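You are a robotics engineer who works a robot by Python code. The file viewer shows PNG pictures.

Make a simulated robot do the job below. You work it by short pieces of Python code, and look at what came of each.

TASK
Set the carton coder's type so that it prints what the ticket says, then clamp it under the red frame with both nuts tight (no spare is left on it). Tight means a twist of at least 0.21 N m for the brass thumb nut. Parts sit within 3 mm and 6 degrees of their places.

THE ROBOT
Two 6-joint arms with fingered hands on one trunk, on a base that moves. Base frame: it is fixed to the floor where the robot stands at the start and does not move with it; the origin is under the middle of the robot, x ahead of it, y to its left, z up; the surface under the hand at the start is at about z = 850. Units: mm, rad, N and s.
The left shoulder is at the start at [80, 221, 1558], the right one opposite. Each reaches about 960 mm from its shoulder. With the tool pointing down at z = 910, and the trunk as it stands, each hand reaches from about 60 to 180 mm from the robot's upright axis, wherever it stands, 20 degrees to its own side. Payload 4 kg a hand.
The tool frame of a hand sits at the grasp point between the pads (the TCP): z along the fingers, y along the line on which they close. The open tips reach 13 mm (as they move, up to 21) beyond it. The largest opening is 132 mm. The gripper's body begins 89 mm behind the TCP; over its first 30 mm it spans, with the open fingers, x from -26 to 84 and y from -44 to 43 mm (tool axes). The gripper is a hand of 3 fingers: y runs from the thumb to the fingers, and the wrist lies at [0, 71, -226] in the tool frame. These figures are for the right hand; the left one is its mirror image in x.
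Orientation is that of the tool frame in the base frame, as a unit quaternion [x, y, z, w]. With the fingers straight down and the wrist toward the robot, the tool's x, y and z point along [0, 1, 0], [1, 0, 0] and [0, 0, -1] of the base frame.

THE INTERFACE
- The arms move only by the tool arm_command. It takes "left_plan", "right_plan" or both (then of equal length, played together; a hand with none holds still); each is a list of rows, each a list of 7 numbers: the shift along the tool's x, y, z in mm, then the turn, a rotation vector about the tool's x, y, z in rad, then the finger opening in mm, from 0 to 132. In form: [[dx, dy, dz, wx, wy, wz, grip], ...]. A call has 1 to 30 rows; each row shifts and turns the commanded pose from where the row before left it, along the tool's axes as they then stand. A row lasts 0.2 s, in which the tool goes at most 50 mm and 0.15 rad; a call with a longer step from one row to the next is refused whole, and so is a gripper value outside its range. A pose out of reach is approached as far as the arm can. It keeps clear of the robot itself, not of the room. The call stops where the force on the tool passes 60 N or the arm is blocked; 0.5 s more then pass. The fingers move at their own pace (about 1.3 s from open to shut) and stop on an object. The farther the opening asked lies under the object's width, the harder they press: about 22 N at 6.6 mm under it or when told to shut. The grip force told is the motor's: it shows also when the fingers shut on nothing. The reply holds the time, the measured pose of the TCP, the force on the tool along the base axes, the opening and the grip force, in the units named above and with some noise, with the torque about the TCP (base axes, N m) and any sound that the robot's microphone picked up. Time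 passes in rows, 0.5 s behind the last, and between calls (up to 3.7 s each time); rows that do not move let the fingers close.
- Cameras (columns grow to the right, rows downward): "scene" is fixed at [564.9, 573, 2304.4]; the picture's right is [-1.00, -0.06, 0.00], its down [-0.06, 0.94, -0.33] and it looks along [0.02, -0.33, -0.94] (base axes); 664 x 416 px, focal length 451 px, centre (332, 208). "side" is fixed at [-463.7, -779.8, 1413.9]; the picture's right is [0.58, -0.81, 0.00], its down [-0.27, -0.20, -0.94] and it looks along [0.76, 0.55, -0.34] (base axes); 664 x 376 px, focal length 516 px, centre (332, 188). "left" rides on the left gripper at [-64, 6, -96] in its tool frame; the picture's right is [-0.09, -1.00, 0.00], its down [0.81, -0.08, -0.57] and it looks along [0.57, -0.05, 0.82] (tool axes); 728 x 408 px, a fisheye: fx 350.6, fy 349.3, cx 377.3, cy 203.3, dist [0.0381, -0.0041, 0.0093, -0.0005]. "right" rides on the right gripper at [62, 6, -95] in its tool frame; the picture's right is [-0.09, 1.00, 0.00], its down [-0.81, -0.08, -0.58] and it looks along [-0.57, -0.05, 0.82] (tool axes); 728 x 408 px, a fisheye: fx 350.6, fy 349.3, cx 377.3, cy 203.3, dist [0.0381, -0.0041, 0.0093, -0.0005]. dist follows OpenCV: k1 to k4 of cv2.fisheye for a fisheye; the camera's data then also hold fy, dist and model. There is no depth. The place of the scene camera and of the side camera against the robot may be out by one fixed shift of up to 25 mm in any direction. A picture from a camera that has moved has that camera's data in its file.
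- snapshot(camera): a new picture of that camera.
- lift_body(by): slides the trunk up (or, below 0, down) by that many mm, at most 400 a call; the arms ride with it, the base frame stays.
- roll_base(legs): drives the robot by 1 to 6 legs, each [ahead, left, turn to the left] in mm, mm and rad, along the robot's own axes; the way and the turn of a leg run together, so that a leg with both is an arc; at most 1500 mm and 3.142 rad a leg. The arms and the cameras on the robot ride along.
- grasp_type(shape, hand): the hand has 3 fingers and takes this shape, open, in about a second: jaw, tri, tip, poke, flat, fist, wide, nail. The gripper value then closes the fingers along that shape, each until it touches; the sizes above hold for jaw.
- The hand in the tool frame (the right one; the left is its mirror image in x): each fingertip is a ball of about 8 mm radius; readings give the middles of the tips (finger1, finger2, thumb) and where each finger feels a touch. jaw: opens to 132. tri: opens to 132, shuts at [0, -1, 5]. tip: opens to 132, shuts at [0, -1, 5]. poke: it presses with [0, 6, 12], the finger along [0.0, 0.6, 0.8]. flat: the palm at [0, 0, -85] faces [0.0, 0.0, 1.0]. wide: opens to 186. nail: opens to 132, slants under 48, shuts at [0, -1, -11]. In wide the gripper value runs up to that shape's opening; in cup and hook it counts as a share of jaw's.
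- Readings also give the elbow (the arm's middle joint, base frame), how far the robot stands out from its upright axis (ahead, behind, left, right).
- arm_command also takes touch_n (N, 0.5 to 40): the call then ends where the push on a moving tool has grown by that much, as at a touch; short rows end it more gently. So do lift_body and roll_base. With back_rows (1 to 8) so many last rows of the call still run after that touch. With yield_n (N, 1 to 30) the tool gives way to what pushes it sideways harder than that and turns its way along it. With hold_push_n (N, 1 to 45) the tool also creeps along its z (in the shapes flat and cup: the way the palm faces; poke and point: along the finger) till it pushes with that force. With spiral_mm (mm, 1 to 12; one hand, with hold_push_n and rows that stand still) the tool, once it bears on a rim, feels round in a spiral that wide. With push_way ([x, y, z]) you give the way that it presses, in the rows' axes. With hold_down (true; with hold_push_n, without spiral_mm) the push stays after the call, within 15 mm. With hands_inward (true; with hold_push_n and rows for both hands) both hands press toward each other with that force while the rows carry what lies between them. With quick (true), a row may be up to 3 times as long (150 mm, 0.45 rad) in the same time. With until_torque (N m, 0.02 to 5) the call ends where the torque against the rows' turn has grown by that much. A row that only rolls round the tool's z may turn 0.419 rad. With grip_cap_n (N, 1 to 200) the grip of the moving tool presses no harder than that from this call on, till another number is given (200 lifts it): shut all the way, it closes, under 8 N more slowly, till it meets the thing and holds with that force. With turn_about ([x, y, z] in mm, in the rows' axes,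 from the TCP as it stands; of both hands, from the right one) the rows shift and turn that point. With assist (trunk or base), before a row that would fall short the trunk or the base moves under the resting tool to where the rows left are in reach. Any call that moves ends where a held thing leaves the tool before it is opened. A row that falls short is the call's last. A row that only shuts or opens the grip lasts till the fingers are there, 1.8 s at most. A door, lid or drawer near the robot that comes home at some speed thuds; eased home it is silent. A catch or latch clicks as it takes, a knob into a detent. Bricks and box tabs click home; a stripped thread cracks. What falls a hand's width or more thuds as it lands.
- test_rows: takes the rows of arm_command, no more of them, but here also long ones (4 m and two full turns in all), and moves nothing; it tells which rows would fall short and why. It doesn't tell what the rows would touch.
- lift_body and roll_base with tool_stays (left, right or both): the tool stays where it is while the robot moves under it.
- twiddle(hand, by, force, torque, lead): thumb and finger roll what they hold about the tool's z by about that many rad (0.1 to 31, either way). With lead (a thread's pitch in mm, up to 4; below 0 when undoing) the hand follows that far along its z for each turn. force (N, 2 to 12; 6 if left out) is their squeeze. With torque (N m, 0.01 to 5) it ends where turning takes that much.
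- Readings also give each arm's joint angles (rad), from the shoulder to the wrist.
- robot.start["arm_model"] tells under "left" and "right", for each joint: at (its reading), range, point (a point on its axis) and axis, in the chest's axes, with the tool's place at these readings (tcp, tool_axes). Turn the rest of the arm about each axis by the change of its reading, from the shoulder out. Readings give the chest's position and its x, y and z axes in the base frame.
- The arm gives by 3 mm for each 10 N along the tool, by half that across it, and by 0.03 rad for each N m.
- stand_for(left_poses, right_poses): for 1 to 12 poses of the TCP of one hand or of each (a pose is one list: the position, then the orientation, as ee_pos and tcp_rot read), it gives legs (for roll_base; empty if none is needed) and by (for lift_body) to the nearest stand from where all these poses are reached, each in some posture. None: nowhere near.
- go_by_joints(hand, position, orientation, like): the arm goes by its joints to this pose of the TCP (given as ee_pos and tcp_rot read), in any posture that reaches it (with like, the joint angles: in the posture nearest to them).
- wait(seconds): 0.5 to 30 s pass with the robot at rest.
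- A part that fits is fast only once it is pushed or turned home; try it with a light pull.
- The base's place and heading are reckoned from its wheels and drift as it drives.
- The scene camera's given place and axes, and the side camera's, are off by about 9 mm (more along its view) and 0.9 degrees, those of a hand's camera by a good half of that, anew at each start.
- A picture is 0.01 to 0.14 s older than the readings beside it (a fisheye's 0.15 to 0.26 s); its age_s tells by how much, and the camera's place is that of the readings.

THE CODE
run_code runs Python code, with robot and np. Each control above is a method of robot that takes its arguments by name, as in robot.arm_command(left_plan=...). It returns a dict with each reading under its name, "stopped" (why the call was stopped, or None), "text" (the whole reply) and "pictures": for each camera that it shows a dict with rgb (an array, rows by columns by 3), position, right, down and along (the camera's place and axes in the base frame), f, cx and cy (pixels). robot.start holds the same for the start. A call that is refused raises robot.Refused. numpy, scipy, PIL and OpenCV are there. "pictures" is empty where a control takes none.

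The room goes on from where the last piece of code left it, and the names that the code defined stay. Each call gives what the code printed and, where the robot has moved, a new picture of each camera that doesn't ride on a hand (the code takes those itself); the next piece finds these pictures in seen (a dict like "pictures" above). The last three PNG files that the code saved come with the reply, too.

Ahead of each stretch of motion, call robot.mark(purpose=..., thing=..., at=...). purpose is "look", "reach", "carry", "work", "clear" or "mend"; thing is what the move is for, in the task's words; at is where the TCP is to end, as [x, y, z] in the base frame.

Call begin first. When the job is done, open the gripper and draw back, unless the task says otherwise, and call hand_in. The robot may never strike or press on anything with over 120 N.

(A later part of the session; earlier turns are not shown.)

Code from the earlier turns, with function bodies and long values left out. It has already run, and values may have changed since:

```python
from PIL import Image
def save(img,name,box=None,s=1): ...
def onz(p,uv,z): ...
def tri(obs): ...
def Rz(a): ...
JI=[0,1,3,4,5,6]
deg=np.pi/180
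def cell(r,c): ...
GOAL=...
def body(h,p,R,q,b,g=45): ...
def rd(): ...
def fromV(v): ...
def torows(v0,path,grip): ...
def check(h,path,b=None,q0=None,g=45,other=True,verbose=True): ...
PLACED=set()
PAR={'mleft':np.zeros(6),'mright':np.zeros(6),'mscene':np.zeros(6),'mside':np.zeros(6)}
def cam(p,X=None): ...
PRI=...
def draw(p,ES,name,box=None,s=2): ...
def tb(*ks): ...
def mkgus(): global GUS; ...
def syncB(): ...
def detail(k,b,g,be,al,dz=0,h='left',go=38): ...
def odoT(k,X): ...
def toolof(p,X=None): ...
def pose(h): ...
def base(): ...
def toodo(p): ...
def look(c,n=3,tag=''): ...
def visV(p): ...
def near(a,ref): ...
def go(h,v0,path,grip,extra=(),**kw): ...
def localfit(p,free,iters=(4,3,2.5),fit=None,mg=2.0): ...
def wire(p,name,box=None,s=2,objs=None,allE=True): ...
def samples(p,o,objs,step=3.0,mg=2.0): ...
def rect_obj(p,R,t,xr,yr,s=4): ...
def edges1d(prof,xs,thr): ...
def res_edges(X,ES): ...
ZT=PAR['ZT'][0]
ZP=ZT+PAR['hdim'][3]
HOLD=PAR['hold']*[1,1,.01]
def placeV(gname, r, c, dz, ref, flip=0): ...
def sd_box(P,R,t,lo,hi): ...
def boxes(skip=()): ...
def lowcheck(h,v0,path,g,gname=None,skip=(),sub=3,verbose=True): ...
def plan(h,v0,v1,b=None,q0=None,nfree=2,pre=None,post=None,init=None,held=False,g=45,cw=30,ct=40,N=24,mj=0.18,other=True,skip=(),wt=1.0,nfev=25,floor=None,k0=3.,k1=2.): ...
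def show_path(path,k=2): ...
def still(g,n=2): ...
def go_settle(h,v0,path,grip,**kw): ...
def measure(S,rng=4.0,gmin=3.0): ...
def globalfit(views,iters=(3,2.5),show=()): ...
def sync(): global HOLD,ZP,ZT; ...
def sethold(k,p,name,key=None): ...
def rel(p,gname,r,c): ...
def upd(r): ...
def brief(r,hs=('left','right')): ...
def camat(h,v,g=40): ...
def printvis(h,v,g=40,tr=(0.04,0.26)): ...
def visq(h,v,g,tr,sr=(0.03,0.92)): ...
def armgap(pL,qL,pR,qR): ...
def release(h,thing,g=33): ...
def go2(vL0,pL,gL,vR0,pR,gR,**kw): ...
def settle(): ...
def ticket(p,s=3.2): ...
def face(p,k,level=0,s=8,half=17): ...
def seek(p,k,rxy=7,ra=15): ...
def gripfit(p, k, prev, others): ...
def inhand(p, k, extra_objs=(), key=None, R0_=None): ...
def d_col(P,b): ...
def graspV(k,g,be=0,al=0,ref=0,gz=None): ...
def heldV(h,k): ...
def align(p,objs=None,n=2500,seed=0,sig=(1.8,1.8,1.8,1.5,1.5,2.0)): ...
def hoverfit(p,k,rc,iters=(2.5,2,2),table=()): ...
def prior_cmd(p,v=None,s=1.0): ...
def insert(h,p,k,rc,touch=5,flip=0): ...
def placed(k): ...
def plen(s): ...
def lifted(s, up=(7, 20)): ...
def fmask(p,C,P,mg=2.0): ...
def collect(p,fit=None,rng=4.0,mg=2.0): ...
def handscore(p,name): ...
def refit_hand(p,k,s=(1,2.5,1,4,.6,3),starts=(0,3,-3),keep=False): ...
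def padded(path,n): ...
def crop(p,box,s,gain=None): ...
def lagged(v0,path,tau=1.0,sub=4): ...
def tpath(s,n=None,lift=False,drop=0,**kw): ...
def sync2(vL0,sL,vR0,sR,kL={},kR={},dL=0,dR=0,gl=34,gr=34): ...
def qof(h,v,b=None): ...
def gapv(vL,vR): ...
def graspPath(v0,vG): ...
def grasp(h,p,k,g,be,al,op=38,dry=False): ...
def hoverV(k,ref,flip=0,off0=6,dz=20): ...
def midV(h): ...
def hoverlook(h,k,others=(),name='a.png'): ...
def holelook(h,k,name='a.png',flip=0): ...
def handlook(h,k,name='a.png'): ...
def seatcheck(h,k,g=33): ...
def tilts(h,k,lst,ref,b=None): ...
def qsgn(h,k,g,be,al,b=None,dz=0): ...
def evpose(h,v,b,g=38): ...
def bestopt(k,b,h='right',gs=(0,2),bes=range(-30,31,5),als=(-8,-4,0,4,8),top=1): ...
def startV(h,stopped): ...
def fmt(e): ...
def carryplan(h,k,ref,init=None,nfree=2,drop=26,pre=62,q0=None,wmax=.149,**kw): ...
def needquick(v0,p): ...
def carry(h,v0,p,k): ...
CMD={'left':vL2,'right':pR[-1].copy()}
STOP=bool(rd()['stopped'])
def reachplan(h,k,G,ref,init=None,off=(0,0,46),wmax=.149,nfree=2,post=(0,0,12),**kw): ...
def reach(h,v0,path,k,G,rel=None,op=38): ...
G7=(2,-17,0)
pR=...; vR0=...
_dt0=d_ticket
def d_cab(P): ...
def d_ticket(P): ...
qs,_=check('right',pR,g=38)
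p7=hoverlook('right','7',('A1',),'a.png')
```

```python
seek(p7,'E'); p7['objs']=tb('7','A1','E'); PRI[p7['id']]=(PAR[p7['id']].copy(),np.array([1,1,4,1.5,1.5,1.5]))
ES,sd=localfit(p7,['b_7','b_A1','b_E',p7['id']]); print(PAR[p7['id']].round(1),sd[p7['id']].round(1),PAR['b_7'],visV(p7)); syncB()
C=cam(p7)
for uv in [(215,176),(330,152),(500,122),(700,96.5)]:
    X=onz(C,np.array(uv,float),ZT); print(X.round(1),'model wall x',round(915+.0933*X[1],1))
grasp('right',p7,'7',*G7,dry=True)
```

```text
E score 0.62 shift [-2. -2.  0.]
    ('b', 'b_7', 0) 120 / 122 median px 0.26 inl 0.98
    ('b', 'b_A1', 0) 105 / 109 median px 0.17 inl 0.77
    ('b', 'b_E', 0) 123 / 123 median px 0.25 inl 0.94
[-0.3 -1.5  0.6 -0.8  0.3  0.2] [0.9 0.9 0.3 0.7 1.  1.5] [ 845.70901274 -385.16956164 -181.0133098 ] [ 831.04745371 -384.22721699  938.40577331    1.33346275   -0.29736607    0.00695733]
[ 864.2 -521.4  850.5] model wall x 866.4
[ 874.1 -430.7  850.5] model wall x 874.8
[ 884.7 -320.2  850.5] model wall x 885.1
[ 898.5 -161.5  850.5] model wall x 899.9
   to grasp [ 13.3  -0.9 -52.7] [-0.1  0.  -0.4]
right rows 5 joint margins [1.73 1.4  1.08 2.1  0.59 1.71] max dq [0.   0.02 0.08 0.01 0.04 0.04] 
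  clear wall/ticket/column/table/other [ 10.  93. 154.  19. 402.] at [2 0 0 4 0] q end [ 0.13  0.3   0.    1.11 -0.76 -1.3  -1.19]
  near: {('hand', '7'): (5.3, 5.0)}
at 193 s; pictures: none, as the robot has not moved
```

```python
r=grasp('right',p7,'7',*G7); p72=handlook('right','7')
vR0,pR=carryplan('right','7',np.pi,init=[[750,-320,965,1.55,-.28,0],[580,-130,975,2.1,-.25,0],[525,130,975,2.7,-.25,0]],pre=[-12,0,58]); seatcheck('right','7',31)
```

```text
to grasp [ 13.3  -0.9 -52.7] [-0.1  0.  -0.4]
t 195.2 stopped None chest z 1542.6
  right [ 844.6 -385.3  886.4] [ 76.4 -17.2   0.2] F [0.19, -0.21, 0.0] M [-0.03, -0.01, 0.04] w 24.5 gf 12.0 q [0.133, 0.305, 0.0, 1.098, -0.764, -1.295, -1.175] touch [[11.7, 14.0, 4.1], [-12.3, 14.0, 4.4], [-0.1, -12.8, 3.0]]
    ('g', 'g_7') 306 / 317 median px 0.36 inl 0.9
   in hand 7 [0.28 0.15 5.29 1.13 0.15 0.29] from [0.25 0.3  5.33]
wmax 0.149
right rows 27 joint margins [0.58 0.87 0.41 2.1  0.26 1.33] max dq [0.14 0.1  0.2  0.02 0.11 0.11] 
  clear wall/ticket/column/table/other [ 11.  36.  81.  26. 161.] at [ 0 14 19  0 21] q end [-1.29  0.4   0.    1.08 -0.69 -1.15 -1.47]
right rows 31 joint margins [0.58 0.88 0.42 2.1  0.27 1.35] max dq [0.14 0.09 0.17 0.02 0.09 0.09] 
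  clear wall/ticket/column/table/other [ 11.  34.  81.  22. 165.] at [ 0 15 19  0 23] q end [-1.29  0.4   0.    1.08 -0.69 -1.15 -1.47]
  near: {('load', '3'): (9.1, 27.0), ('hand', '3'): (6.8, 27.0), ('load', 'walls'): (9.0, 27.0)}
  near: {('load', '3'): (5.9, 24.7), ('hand', '3'): (6.8, 31.0), ('load', 'walls'): (9.1, 31.0)}
[[ 844.   -385.    893.     76.    -17.      0.      0.13    0.29    1.14   -0.76   -1.32   -1.2 ]
 [ 837.   -380.    927.     77.    -17.      0.      0.13    0.25    1.31   -0.74   -1.4    -1.29]
 [ 800.   -340.    999.     83.    -16.      0.      0.06    0.12    1.68   -0.72   -1.59   -1.5 ]
 [ 753.   -282.   1049.     92.    -14.      1.     -0.07    0.01    1.96   -0.73   -1.72   -1.64]
 [ 695.   -212.   1052.    102.    -14.      1.     -0.27   -0.13    2.13   -0.74   -1.75   -1.65]
 [ 642.   -143.   1026.    113.    -14.      1.     -0.53   -0.25    2.15   -0.75   -1.73   -1.54]
 [ 597.    -69.    999.    124.    -14.      1.     -0.82   -0.28    2.1    -0.76   -1.73   -1.41]
 [ 563.     14.    985.    136.    -14.      1.     -1.06   -0.2     1.99   -0.76   -1.73   -1.36]
 [ 543.    103.    981.    148.    -15.      1.     -1.2    -0.07    1.85   -0.75   -1.67   -1.4 ]
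 [ 535.    193.    980.    159.    -15.      1.     -1.27    0.1     1.65   -0.72   -1.55   -1.47]
 [ 536.    284.    972.    170.    -17.     -0.     -1.29    0.29    1.38   -0.67   -1.36   -1.54]
 [ 539.    320.    950.    175.    -17.     -1.     -1.29    0.38    1.18   -0.67   -1.22   -1.52]
 [ 539.    320.    934.    175.    -17.     -1.     -1.29    0.39    1.12   -0.68   -1.18   -1.49]
 [ 539.    320.    924.    175.    -17.     -1.     -1.29    0.4     1.08   -0.69   -1.15   -1.47]]
every row is in reach
right 
   at the seat {('hand', '3'): (2.7, 1.0), ('hand', 'walls'): (8.1, 1.0)}
at 195 s; pictures: scene, side, a.png
```

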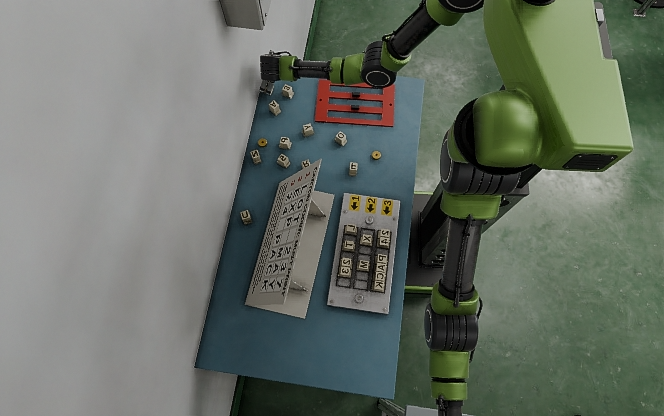

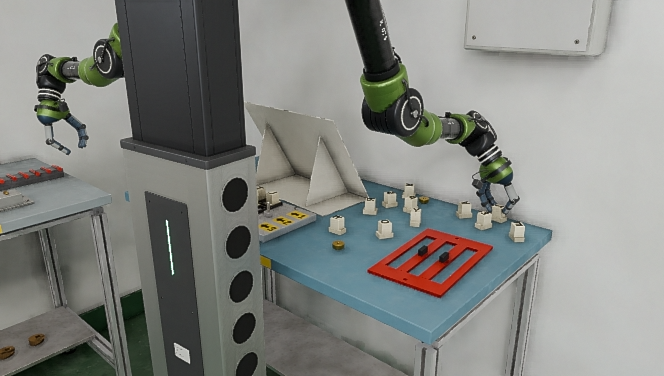

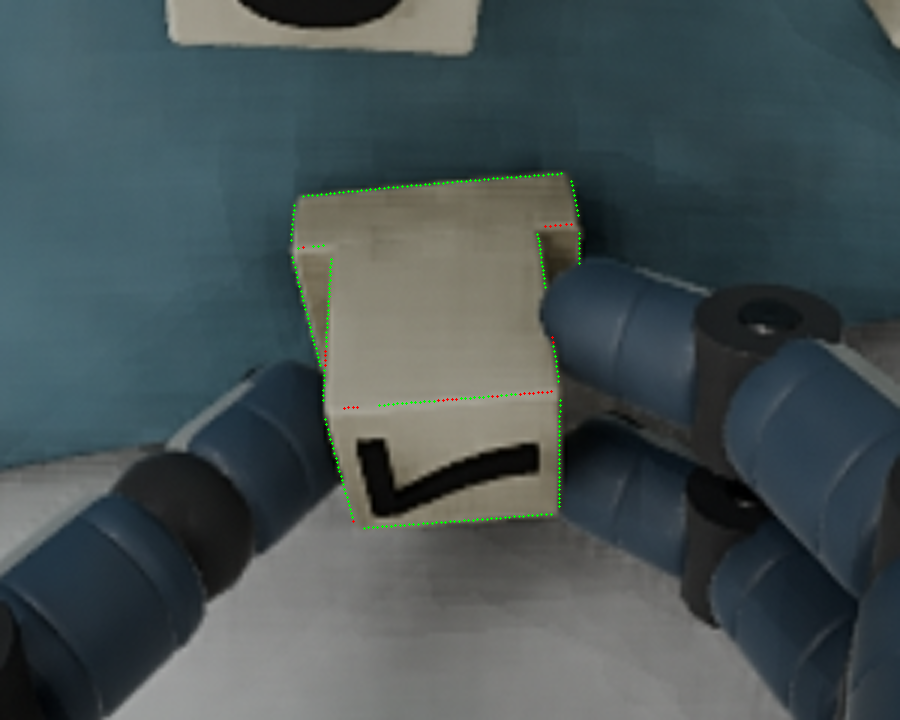

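```python
def capz(p,z0=975,span=25):
    p=p.copy(); e=np.maximum(p[:,2]-z0,0); p[:,2]-=e-span*np.tanh(e/span); return p
pR=capz(pR); n=len(pR); pR[:,1]+=np.interp(np.arange(n),[n-10,n-6,n-4,n-1],[0,4,4,1.5]); pR[:,2]+=np.interp(np.arange(n),[n-8,n-5,n-1],[0,4,1.5])
check('right',pR,g=28); check('right',lagged(vR0,pR),g=28); lowcheck('right',vR0,lagged(vR0,pR),26,'g_7',skip=('7',))
carry('right',vR0,pR,'7'); p73=holelook('right','7','a.png'); seatcheck('right','7',31)
```

```text
right rows 27 joint margins [0.58 0.87 0.47 2.1  0.28 1.45] max dq [0.14 0.1  0.2  0.02 0.1  0.11] 
  clear wall/ticket/column/table/other [ 11.  35.  82.  26. 156.] at [ 0 14 18  0 21] q end [-1.29  0.4   0.    1.08 -0.69 -1.15 -1.47]
right rows 31 joint margins [0.58 0.87 0.47 2.1  0.28 1.45] max dq [0.14 0.09 0.16 0.02 0.09 0.09] 
  clear wall/ticket/column/table/other [ 11.  34.  81.  22. 160.] at [ 0 15 19  0 23] q end [-1.29  0.4   0.    1.08 -0.69 -1.15 -1.47]
  near: {('load', '3'): (10.6, 31.0), ('hand', '3'): (8.8, 31.0), ('load', 'walls'): (10.6, 31.0)}
t 201.0 stopped None chest z 1542.7
  right [539.  320.7 926.1] [174.7 -17.3  -0.4] F [-0.8, -0.6, -0.4] M [0.01, 0.0, -0.01] w 23.8 gf 12.3 q [-1.286, 0.403, 0.0, 1.072, -0.696, -1.143, -1.459] touch [[11.8, 12.6, 5.1], [-12.1, 13.9, 4.5], [-0.1, -14.0, 3.0]]
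    right reading - commanded [ 0.3 -0.7  1. ] [-0.2 -0.2  0.2]
   align (array([-1.1,  0.1, -2.6,  1.5, -0.9,  0.1]), 12.0)
   ['hold 153/263 0.29', 'b_M 71/73 0.30', 'b_K 100/102 0.22', 'b_3 114/118 0.34', 'b_C 96/119 0.27', 'b_2b 59/68 0.20', 'b_A2 46/74 0.17', 'g_7 257/268 0.36']
   view [-0.7 -0.6 -2.1  2.6 -0.3 -0.1] hand [-0.19 -0.34  5.24  1.28  0.23 -0.02] block vs pocket (array([ 0.06, 10.08, 19.76]), array([ 0.59, -0.38,  0.07]))
   at the seat {('hand', '3'): (3.2, 0.0), ('hand', 'walls'): (7.9, 1.0)}
at 201 s; pictures: scene, side, a.png
```

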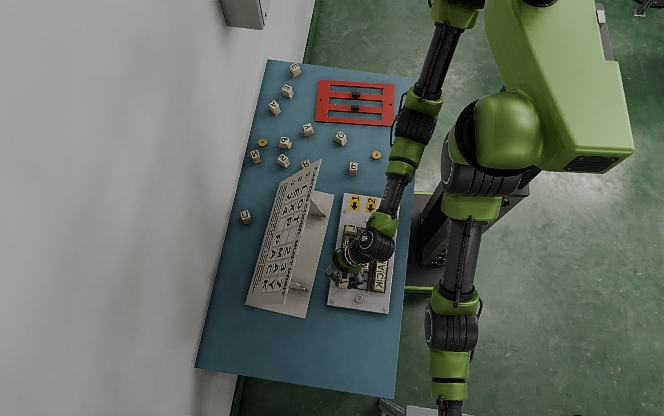

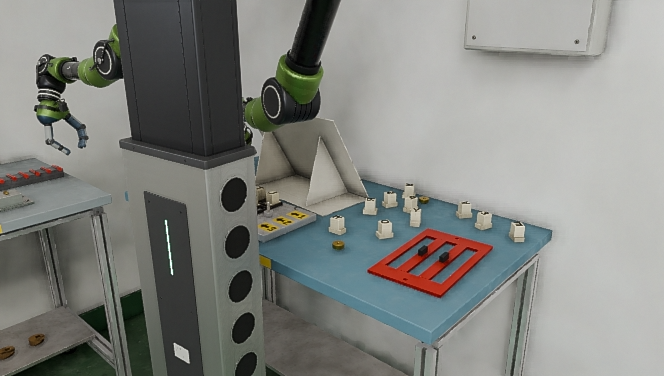

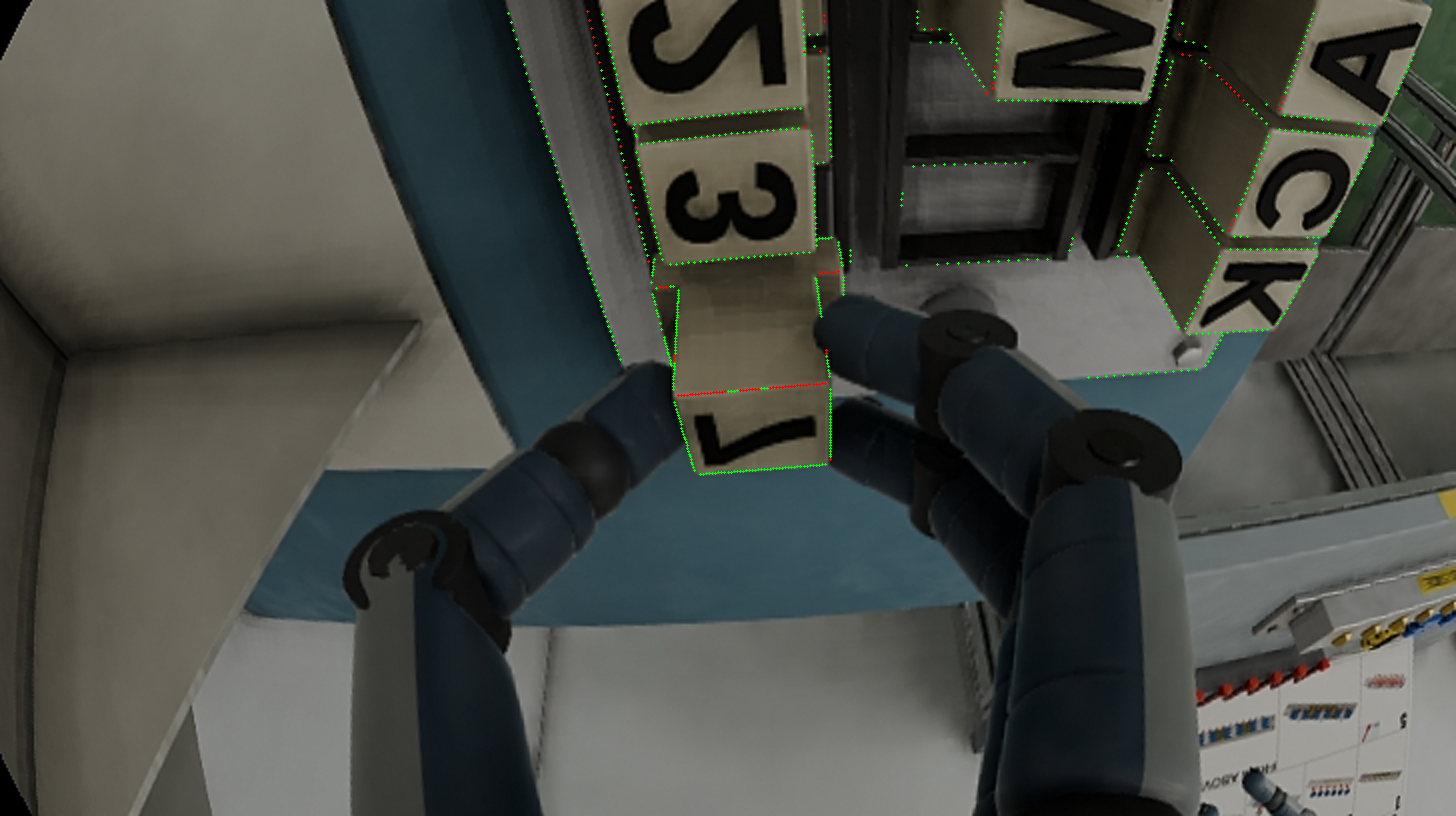

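```python
p74=insert('right',p73,'7',(1,7)); STOP=bool(rd()['stopped']); save(crop(p74,(150,0,600,330),3),'b.png'); placed('7')
tilts('right','A1',[(0,0,0),(0,-3,0),(0,0,2),(0,-3,2),(0,0,-2),(0,3,0)],np.pi)
```

```text
correction [-0.76 -9.69 -5.74] [-0.19  0.59 -0.4 ]
t 203.5 stopped stopped in row 6 (right hand): the force on the tool changed by as much as was asked; the commanded pose now lies on the row's line, as far along as the tool got chest z 1542.6
  right [536.6 312.9 915.6] [174.4 -16.6  -0.8] F [-0.2, -0.2, 1.4] M [-0.02, -0.01, -0.02] w 24.5 gf 11.6 q [-1.281, 0.389, 0.0, 1.066, -0.691, -1.136, -1.459] touch [[12.4, 13.1, 4.0], [-12.1, 12.8, 5.3], [0.2, -14.5, 3.9]]
   after: z reading over seat 12.2 block vs pocket (array([-0.36,  0.55,  9.41]), array([-0.15, -0.04,  0.03])) px 0.33
0 0 0 yaw 138.0 [(0.74, 5, 17, 131), (0.65, 5, 17, 83), (0.36, 2, 330, 52), (0.28, 4, 329, 66)] {} {'7': 2.4, 'M': 2.9, '3': 2.0, 'C': 2.8, '2b': 3.0}
0 -3 0 yaw 138.0 [(0.73, 5, 18, 134), (0.65, 5, 18, 87), (0.23, 2, 330, 52), (0.28, 4, 329, 66)] {} {'7': 1.6, 'M': 2.8, '3': 1.3, 'C': 2.5, '2b': 3.2}
0 0 2 yaw 138.0 [(0.77, 5, 18, 135), (0.68, 5, 18, 88), (0.31, 2, 323, 44), (0.28, 4, 322, 58)] {} {'7': 1.3, 'M': 2.7, '3': 0.8, 'C': 3.4, '2b': 1.9}
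0 -3 2 yaw 138.0 [(0.76, 5, 20, 138), (0.68, 5, 20, 91), (0.17, 2, 323, 45), (0.27, 4, 322, 58)] {} {'7': 0.6, 'M': 2.6, '3': 0.2, 'C': 3.1, '2b': 2.2}
0 0 -2 yaw 138.0 [(0.71, 5, 15, 128), (0.63, 5, 15, 80), (0.4, 2, 337, 59), (0.29, 4, 337, 73)] {} {'7': 3.1, 'M': 3.1, '3': 2.7, 'C': 1.8, '2b': 3.7}
0 3 0 yaw 138.0 [(0.75, 5, 15, 130), (0.66, 5, 15, 82), (0.44, 4, 330, 51), (0.3, 4, 330, 65)] {} {'7': 2.6, 'M': 3.0, '3': 1.4, 'C': 2.5, '2b': 2.2}
at 203 s; pictures: scene, side, b.png
```

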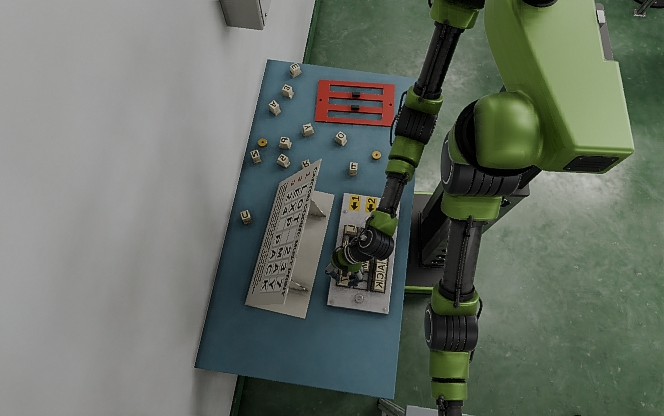

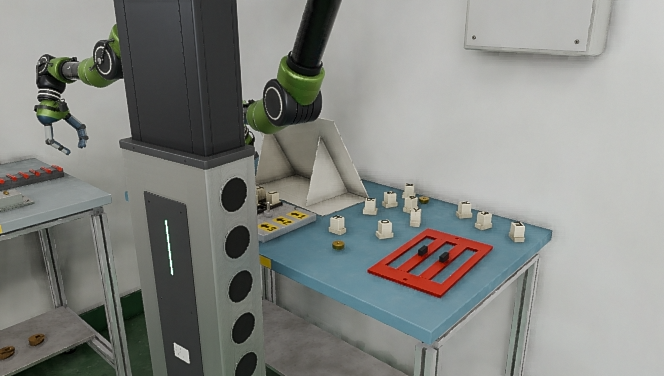

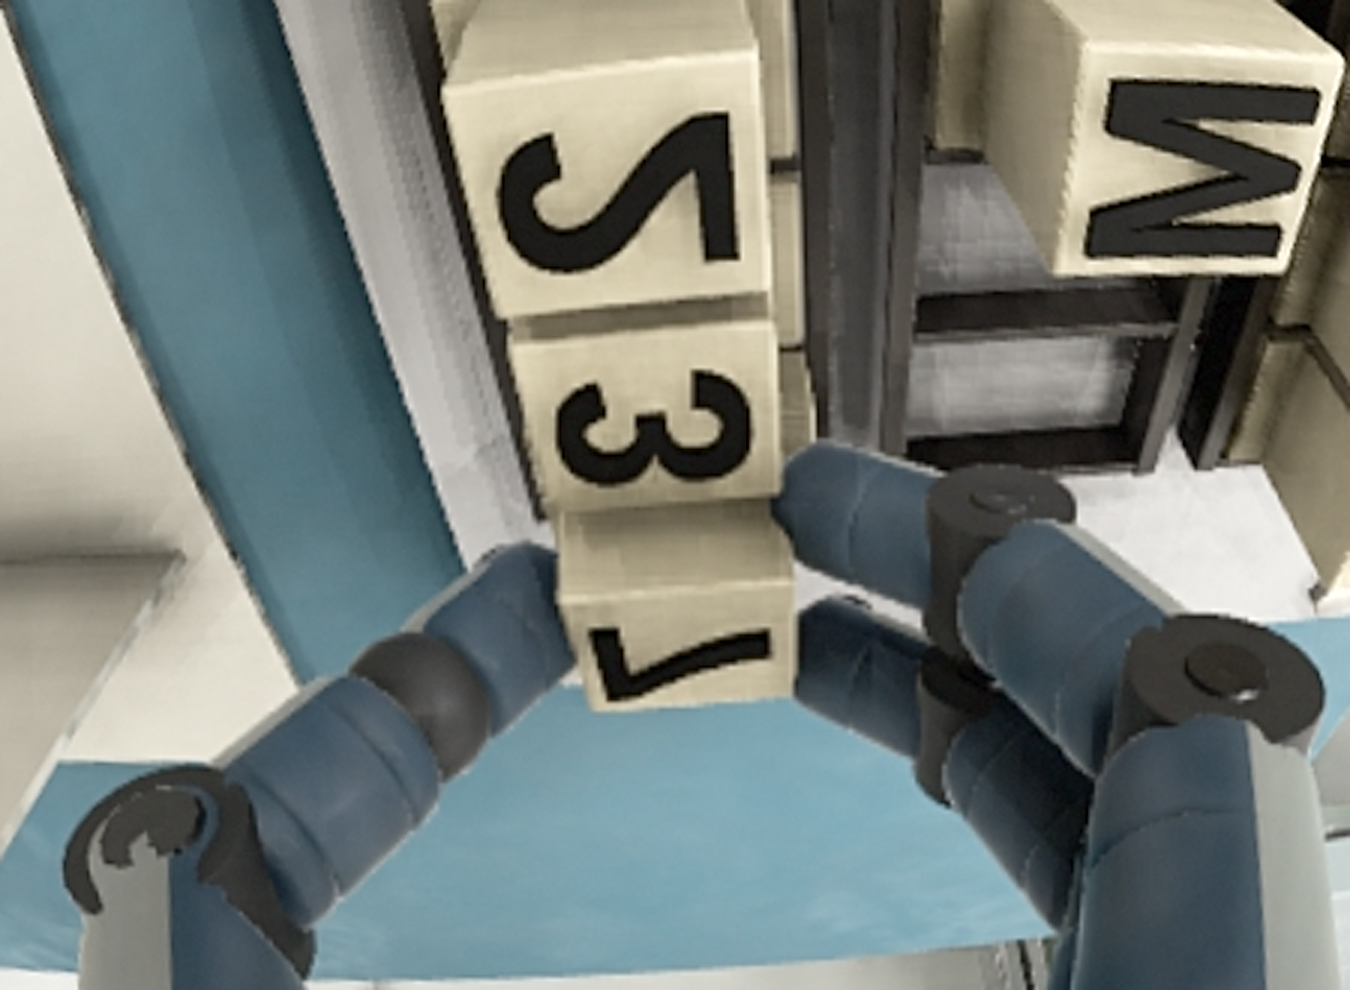

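```python
PLACED.discard('7'); PAR['b_7']=np.array([0,2000,0.]); syncB()
PRI['g_7']=(PAR['g_7'].copy(),np.array([.7,.5,.4,1.5,2.,1.]))
ES=hoverfit(p74,'7',(1,7),iters=(3,2.5,2)); draw(p74,ES,'a.png',box=(250,0,550,260),s=4)
print({j:(PAR['b_'+j][:2]-cell(*GOAL[j])[:2]).round(2) for j in ('3','2b','M','K','C')})
```

```text
align (array([-1.2,  1.5, -2.8,  1.6, -0.1,  0.6]), 11.1)
   ['hold 134/231 0.34', 'b_M 137/138 0.25', 'b_K 97/102 0.30', 'b_3 97/109 0.26', 'b_P2 22/25 0.27', 'b_C 88/116 0.25', 'b_2b 125/144 0.21', 'b_A2 83/124 0.31', 'g_7 200/210 0.34']
   view [-1.2  1.5 -2.3  2.5 -1.5  0.7] hand [-0.07 -0.4   4.83  1.3   1.95 -0.45] block vs pocket (array([-0.3 , -0.04,  9.79]), array([-1.17, -0.19,  0.28]))
{'3': array([0.24, 0.31]), '2b': array([ 0.66, -0.08]), 'M': array([-0.2 , -0.16]), 'K': array([-0.74,  0.37]), 'C': array([-0.23, -0.04])}
at 203 s; pictures: a.png
```

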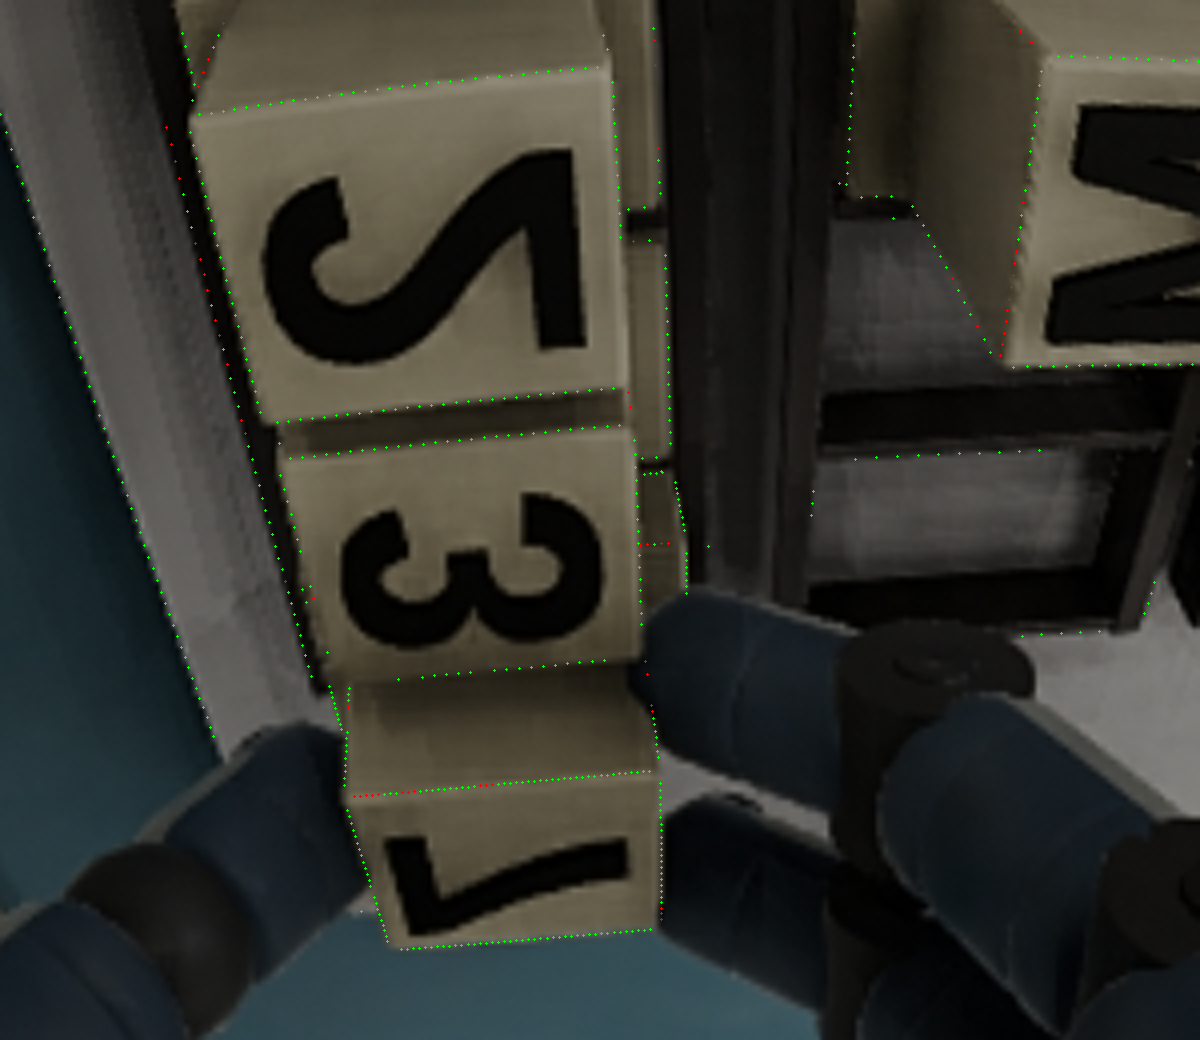

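```python
bx=(320,100,440,245)
Image.fromarray(np.hstack([crop(p73,bx,7),crop(p74,bx,7)])).save('a.png')
print(rd()['right_contact_force'],rd()['right_moment'])
```

```text
[-0.2, -0.2, 1.4] [-0.02, -0.01, -0.02]
at 203 s; pictures: a.png
```

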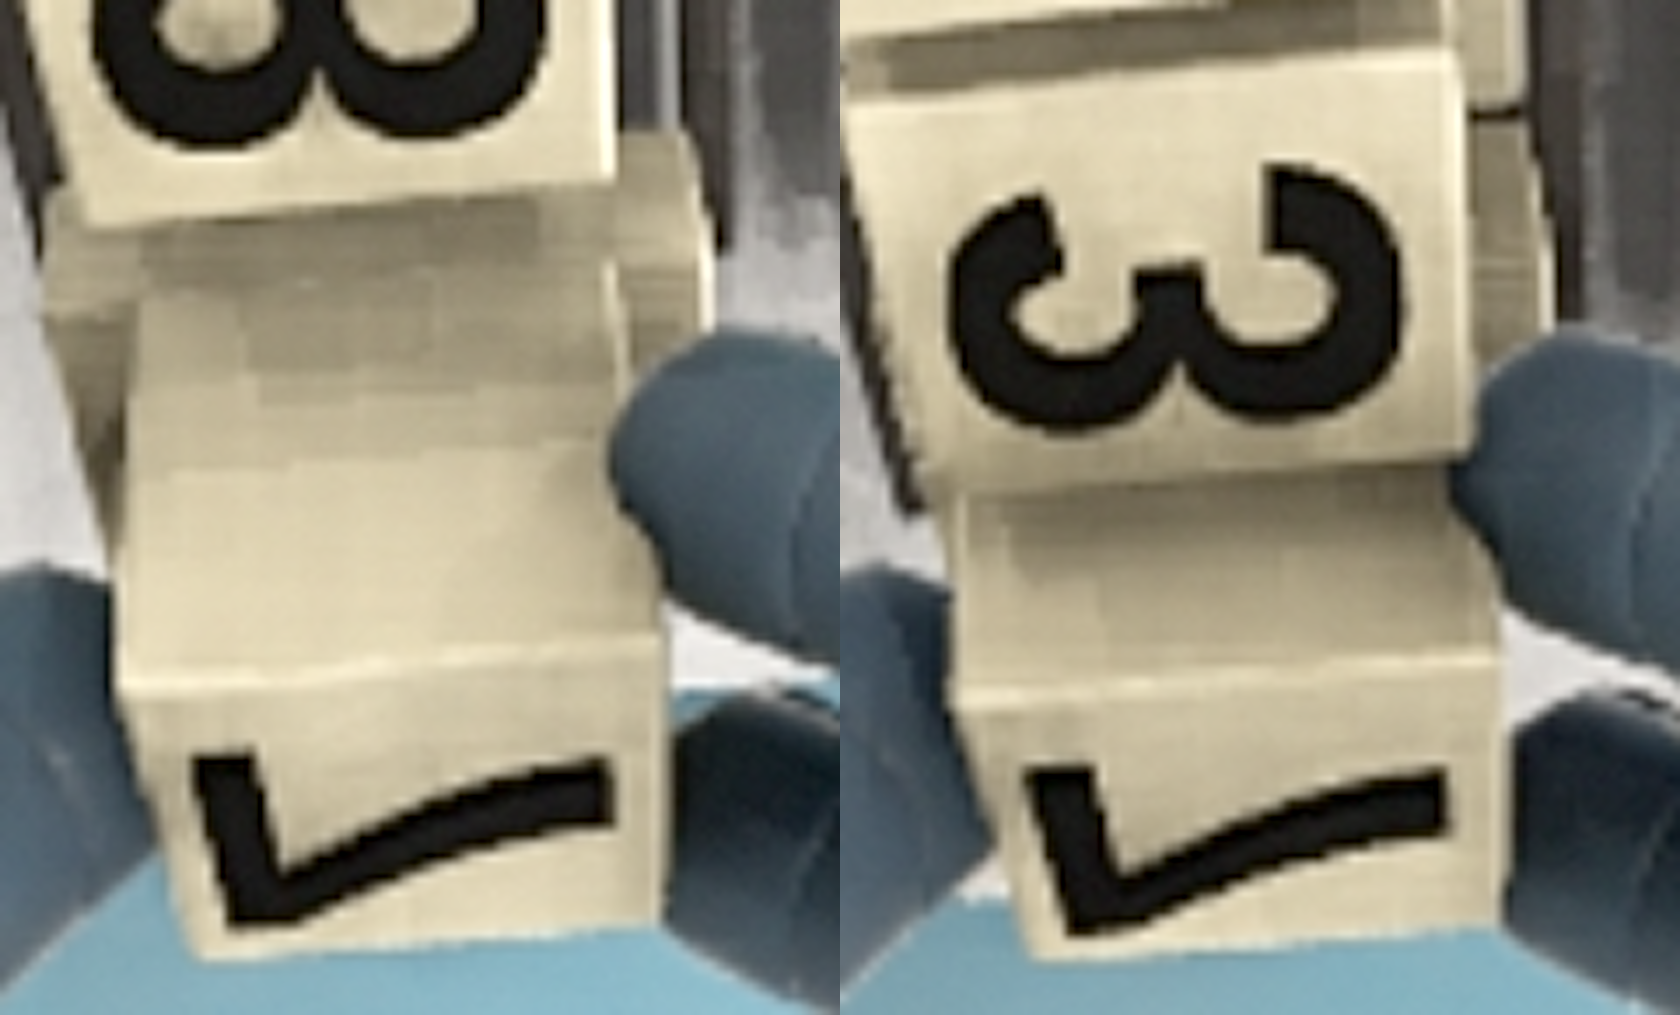

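```python
def reinsert(h,p,k,dxy,touch=5):
    rc=GOAL[k]; v0=visV(p); va=placeV('g_'+k,*rc,12,v0[3]); va[:3]+=Rz(HOLD[2])@[dxy[0],dxy[1],0]; print('   correction',(va-v0)[:3].round(2),((va-v0)[3:]/deg).round(2))
    path=np.array([va,va]+[va-[0,0,z,0,0,0] for z in (2.,4.5,8,11,12.5,13.5)])
    robot.mark(purpose='mend',thing='type block '+k[0],at=toodo(va-[0,0,12,0,0,0]))
    r=go(h,v0,path,12,touch_n=touch); brief(r,[h]); v=va-[0,0,12,0,0,0]; CMD[h]=v
    p2=look(h); prior_cmd(p2,np.r_[v[:2],pose(h)[0][2]-2.3,v[3:]],1.5); PRI['g_'+k]=(PAR['g_'+k].copy(),np.array([.7,.5,.4,1.5,2.,1.])); hoverfit(p2,k,rc); return p2
p75=reinsert('right',p74,'7',(0.1,0.55)); STOP=bool(rd()['stopped']); save(crop(p75,(150,0,600,330),3),'b.png')
```

```text
correction [ 0.49 -0.16  2.19] [-0.34 -1.17 -0.2 ]
t 205.5 stopped None chest z 1542.7
  right [537.7 311.9 905.2] [173.9 -17.6  -1. ] F [-0.3, 2.9, 3.8] M [0.06, -0.03, 0.03] w 24.5 gf 11.9 q [-1.278, 0.384, 0.0, 1.044, -0.7, -1.101, -1.422] touch [[10.5, 13.0, 4.5], [-12.5, 13.2, 5.3], [0.1, -15.5, 3.6]]
   align (array([-0.9,  1.1, -1.9,  1.4, -0.4,  0.2]), 11.3)
   ['hold 143/232 0.34', 'b_M 165/170 0.37', 'b_K 100/106 0.25', 'b_3 112/115 0.24', 'b_P2 27/32 0.55', 'b_C 88/108 0.21', 'b_2b 141/177 0.27', 'b_A2 69/105 0.56', 'g_7 146/155 0.28']
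   view [-0.8  1.  -1.8  0.6 -0.9  0.1] hand [-0.48 -0.44  4.78  0.93 -0.07 -0.14] block vs pocket (array([0.23, 0.71, 0.37]), array([ 0.84,  0.29, -0.27]))
at 206 s; pictures: scene, side, b.png
```

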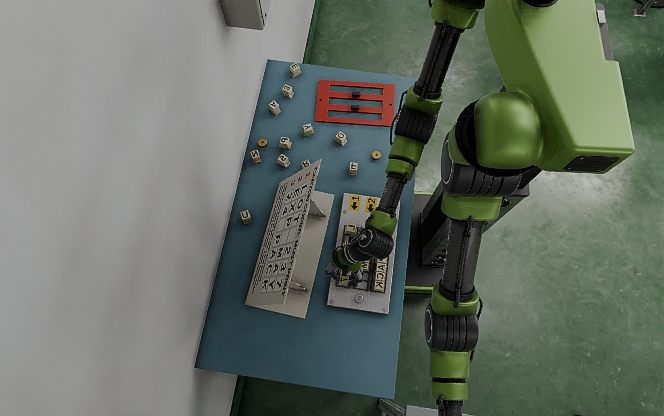

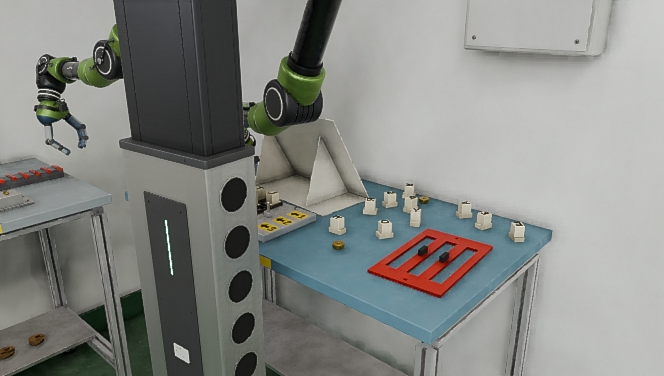

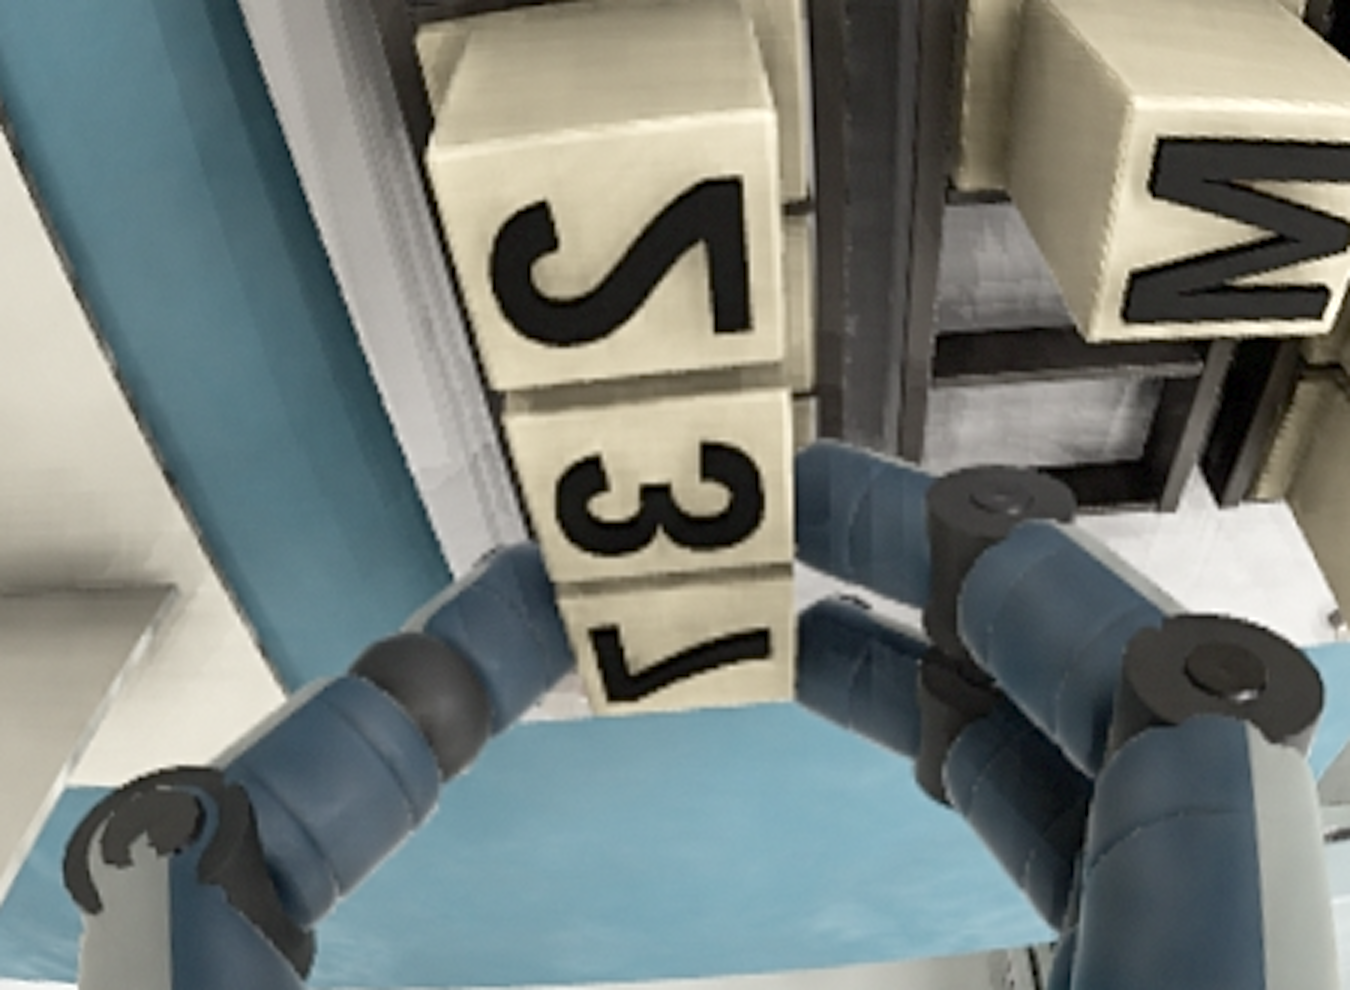

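```python
placed('7')
_placeV=placeV
def placeV(gname,r,c,dz,ref,flip=0):
    v=_placeV(gname,r,c,dz,ref,flip); v[:3]-=Rz(v[3])@[0,0.35,0]; return v   # right hand's small bias toward its camera
print(fromV(np.array([0,0,0,0,0,0.]))[1])
GA1=(0,1,-0.5)
vR0,pR=reachplan('right','A1',GA1,np.pi,init=[[525,100,950,2.9,-.1,0],[580,-130,945,2.6,0,0],[720,-260,945,2.45,0,0]],off=(-8,0,46),post=(-6,0,10))
```

```text
[[ 0.  1.  0.]
 [ 1.  0.  0.]
 [ 0.  0. -1.]]
wmax 0.149
right rows 20 joint margins [0.58 0.82 0.6  2.14 0.54 0.65] max dq [0.16 0.1  0.21 0.05 0.11 0.13] 
  clear wall/ticket/column/table/other [ 24.  39.  82.  42. 183.] at [19  9  4  0  2] q end [ 0.04  0.15  0.    1.49 -0.49 -1.14 -2.35]
right rows 24 joint margins [0.58 0.83 0.6  2.14 0.54 0.65] max dq [0.16 0.09 0.17 0.04 0.09 0.13] 
  clear wall/ticket/column/table/other [ 24.  36.  82.  38. 185.] at [23 10  4  0  2] q end [ 0.04  0.15  0.    1.49 -0.49 -1.14 -2.35]
  near: {('hand', '7'): (2.3, 0.0), ('hand', '3'): (3.7, 0.0), ('hand', 'walls'): (5.9, 0.0)}
  near: {('hand', '7'): (2.3, 0.0), ('hand', '3'): (3.2, 2.3), ('hand', 'walls'): (5.9, 0.0)}
[[ 538.    314.    909.    174.    -18.     -1.     -1.28    0.37    1.07   -0.7    -1.11   -1.43]
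 [ 537.    300.    938.    173.    -18.     -1.     -1.28    0.31    1.25   -0.67   -1.21   -1.5 ]
 [ 533.    217.    971.    169.    -16.      0.     -1.26    0.11    1.62   -0.68   -1.4    -1.57]
 [ 537.    126.    974.    163.    -15.      2.     -1.21   -0.08    1.84   -0.71   -1.47   -1.57]
 [ 553.     39.    956.    158.    -13.      3.     -1.08   -0.24    1.94   -0.73   -1.43   -1.57]
 [ 588.    -43.    939.    153.    -11.      3.     -0.84   -0.33    1.96   -0.7    -1.31   -1.68]
 [ 642.   -116.    937.    148.     -8.      2.     -0.52   -0.3     1.94   -0.62   -1.21   -1.92]
 [ 702.   -184.    942.    144.     -4.      1.     -0.26   -0.17    1.85   -0.53   -1.19   -2.16]
 [ 762.   -252.    944.    140.     -1.      0.     -0.06    0.      1.69   -0.49   -1.18   -2.31]
 [ 800.   -294.    939.    138.      1.     -0.      0.03    0.12    1.54   -0.48   -1.15   -2.35]]
every row is in reach
right
at 206 s; pictures: scene, side
```

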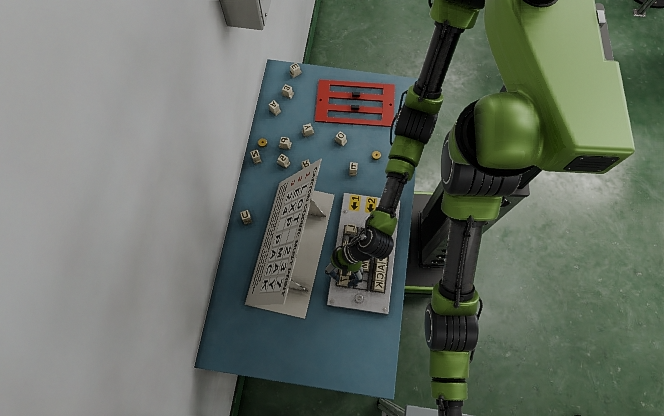

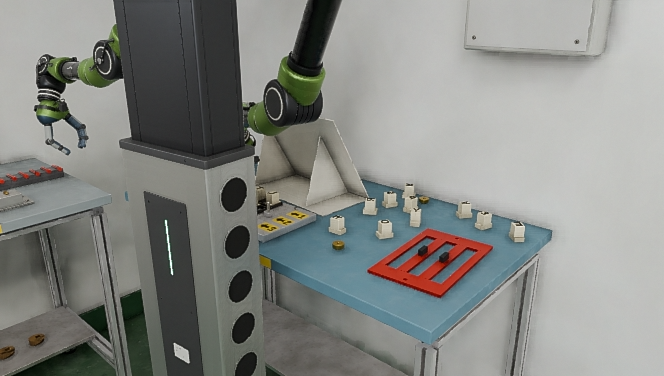

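```python
reach('right',vR0,pR,'A1',GA1,rel='7')
def hoverlook(h,k,others=(),name='a.png'):
    p=look(h); prior_cmd(p,midV(h),s=1.3); PRI[p['id']][1][2]=3.; seek(p,k); others=[j for j in others if seek(p,j)>.5]
    p['objs']=tb(k,*others); ES,_=localfit(p,['b_'+j for j in (k,*others)]+[p['id']]); syncB(); draw(p,ES,name,s=2); print('  ',k,PAR['b_'+k].round(1),'view',PAR[p['id']].round(1)); return p
pA5=hoverlook('right','A1',('s8',),'a.png'); grasp('right',pA5,'A1',*GA1,dry=True)
```

```text
t 212.2 stopped None chest z 1544.0
  right [ 807.6 -303.6  939.1] [137.5   1.7  -0.4] F [0.7, 0.5, -0.2] M [0.0, 0.01, 0.0] w 38.8 gf 0.0 q [0.037, 0.159, 0.0, 1.484, -0.492, -1.145, -2.351] touch None
    right reading - commanded [-0.5 -3.6  3.8] [0.  0.7 0.1]
   A1 score 0.72 shift [-0.8  0.5  0. ]
   s8 score 0.76 shift [-2.  -0.8  0. ]
    ('b', 'b_A1', 0) 106 / 114 median px 0.29 inl 0.87
    ('b', 'b_s8', 0) 40 / 40 median px 0.09 inl 1.0
   A1 [ 815.  -299.5  240.3] view [-0.7 -0.2  0.5  1.  -0.5  0.4]
   to grasp [  8.2   4.4 -49.6] [ 0.1 -0.5 -0. ]
right rows 5 joint margins [1.83 1.31 1.11 2.34 0.88 0.66] max dq [0.   0.01 0.06 0.01 0.04 0.03] 
  clear wall/ticket/column/table/other [ 17.  91. 146.  25. 398.] at [2 0 0 4 0] q end [ 0.03  0.19  0.    1.3  -0.53 -1.01 -2.26]
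  near: {('hand', 'A1'): (5.3, 5.0)}
at 213 s; pictures: scene, side, a.png
```

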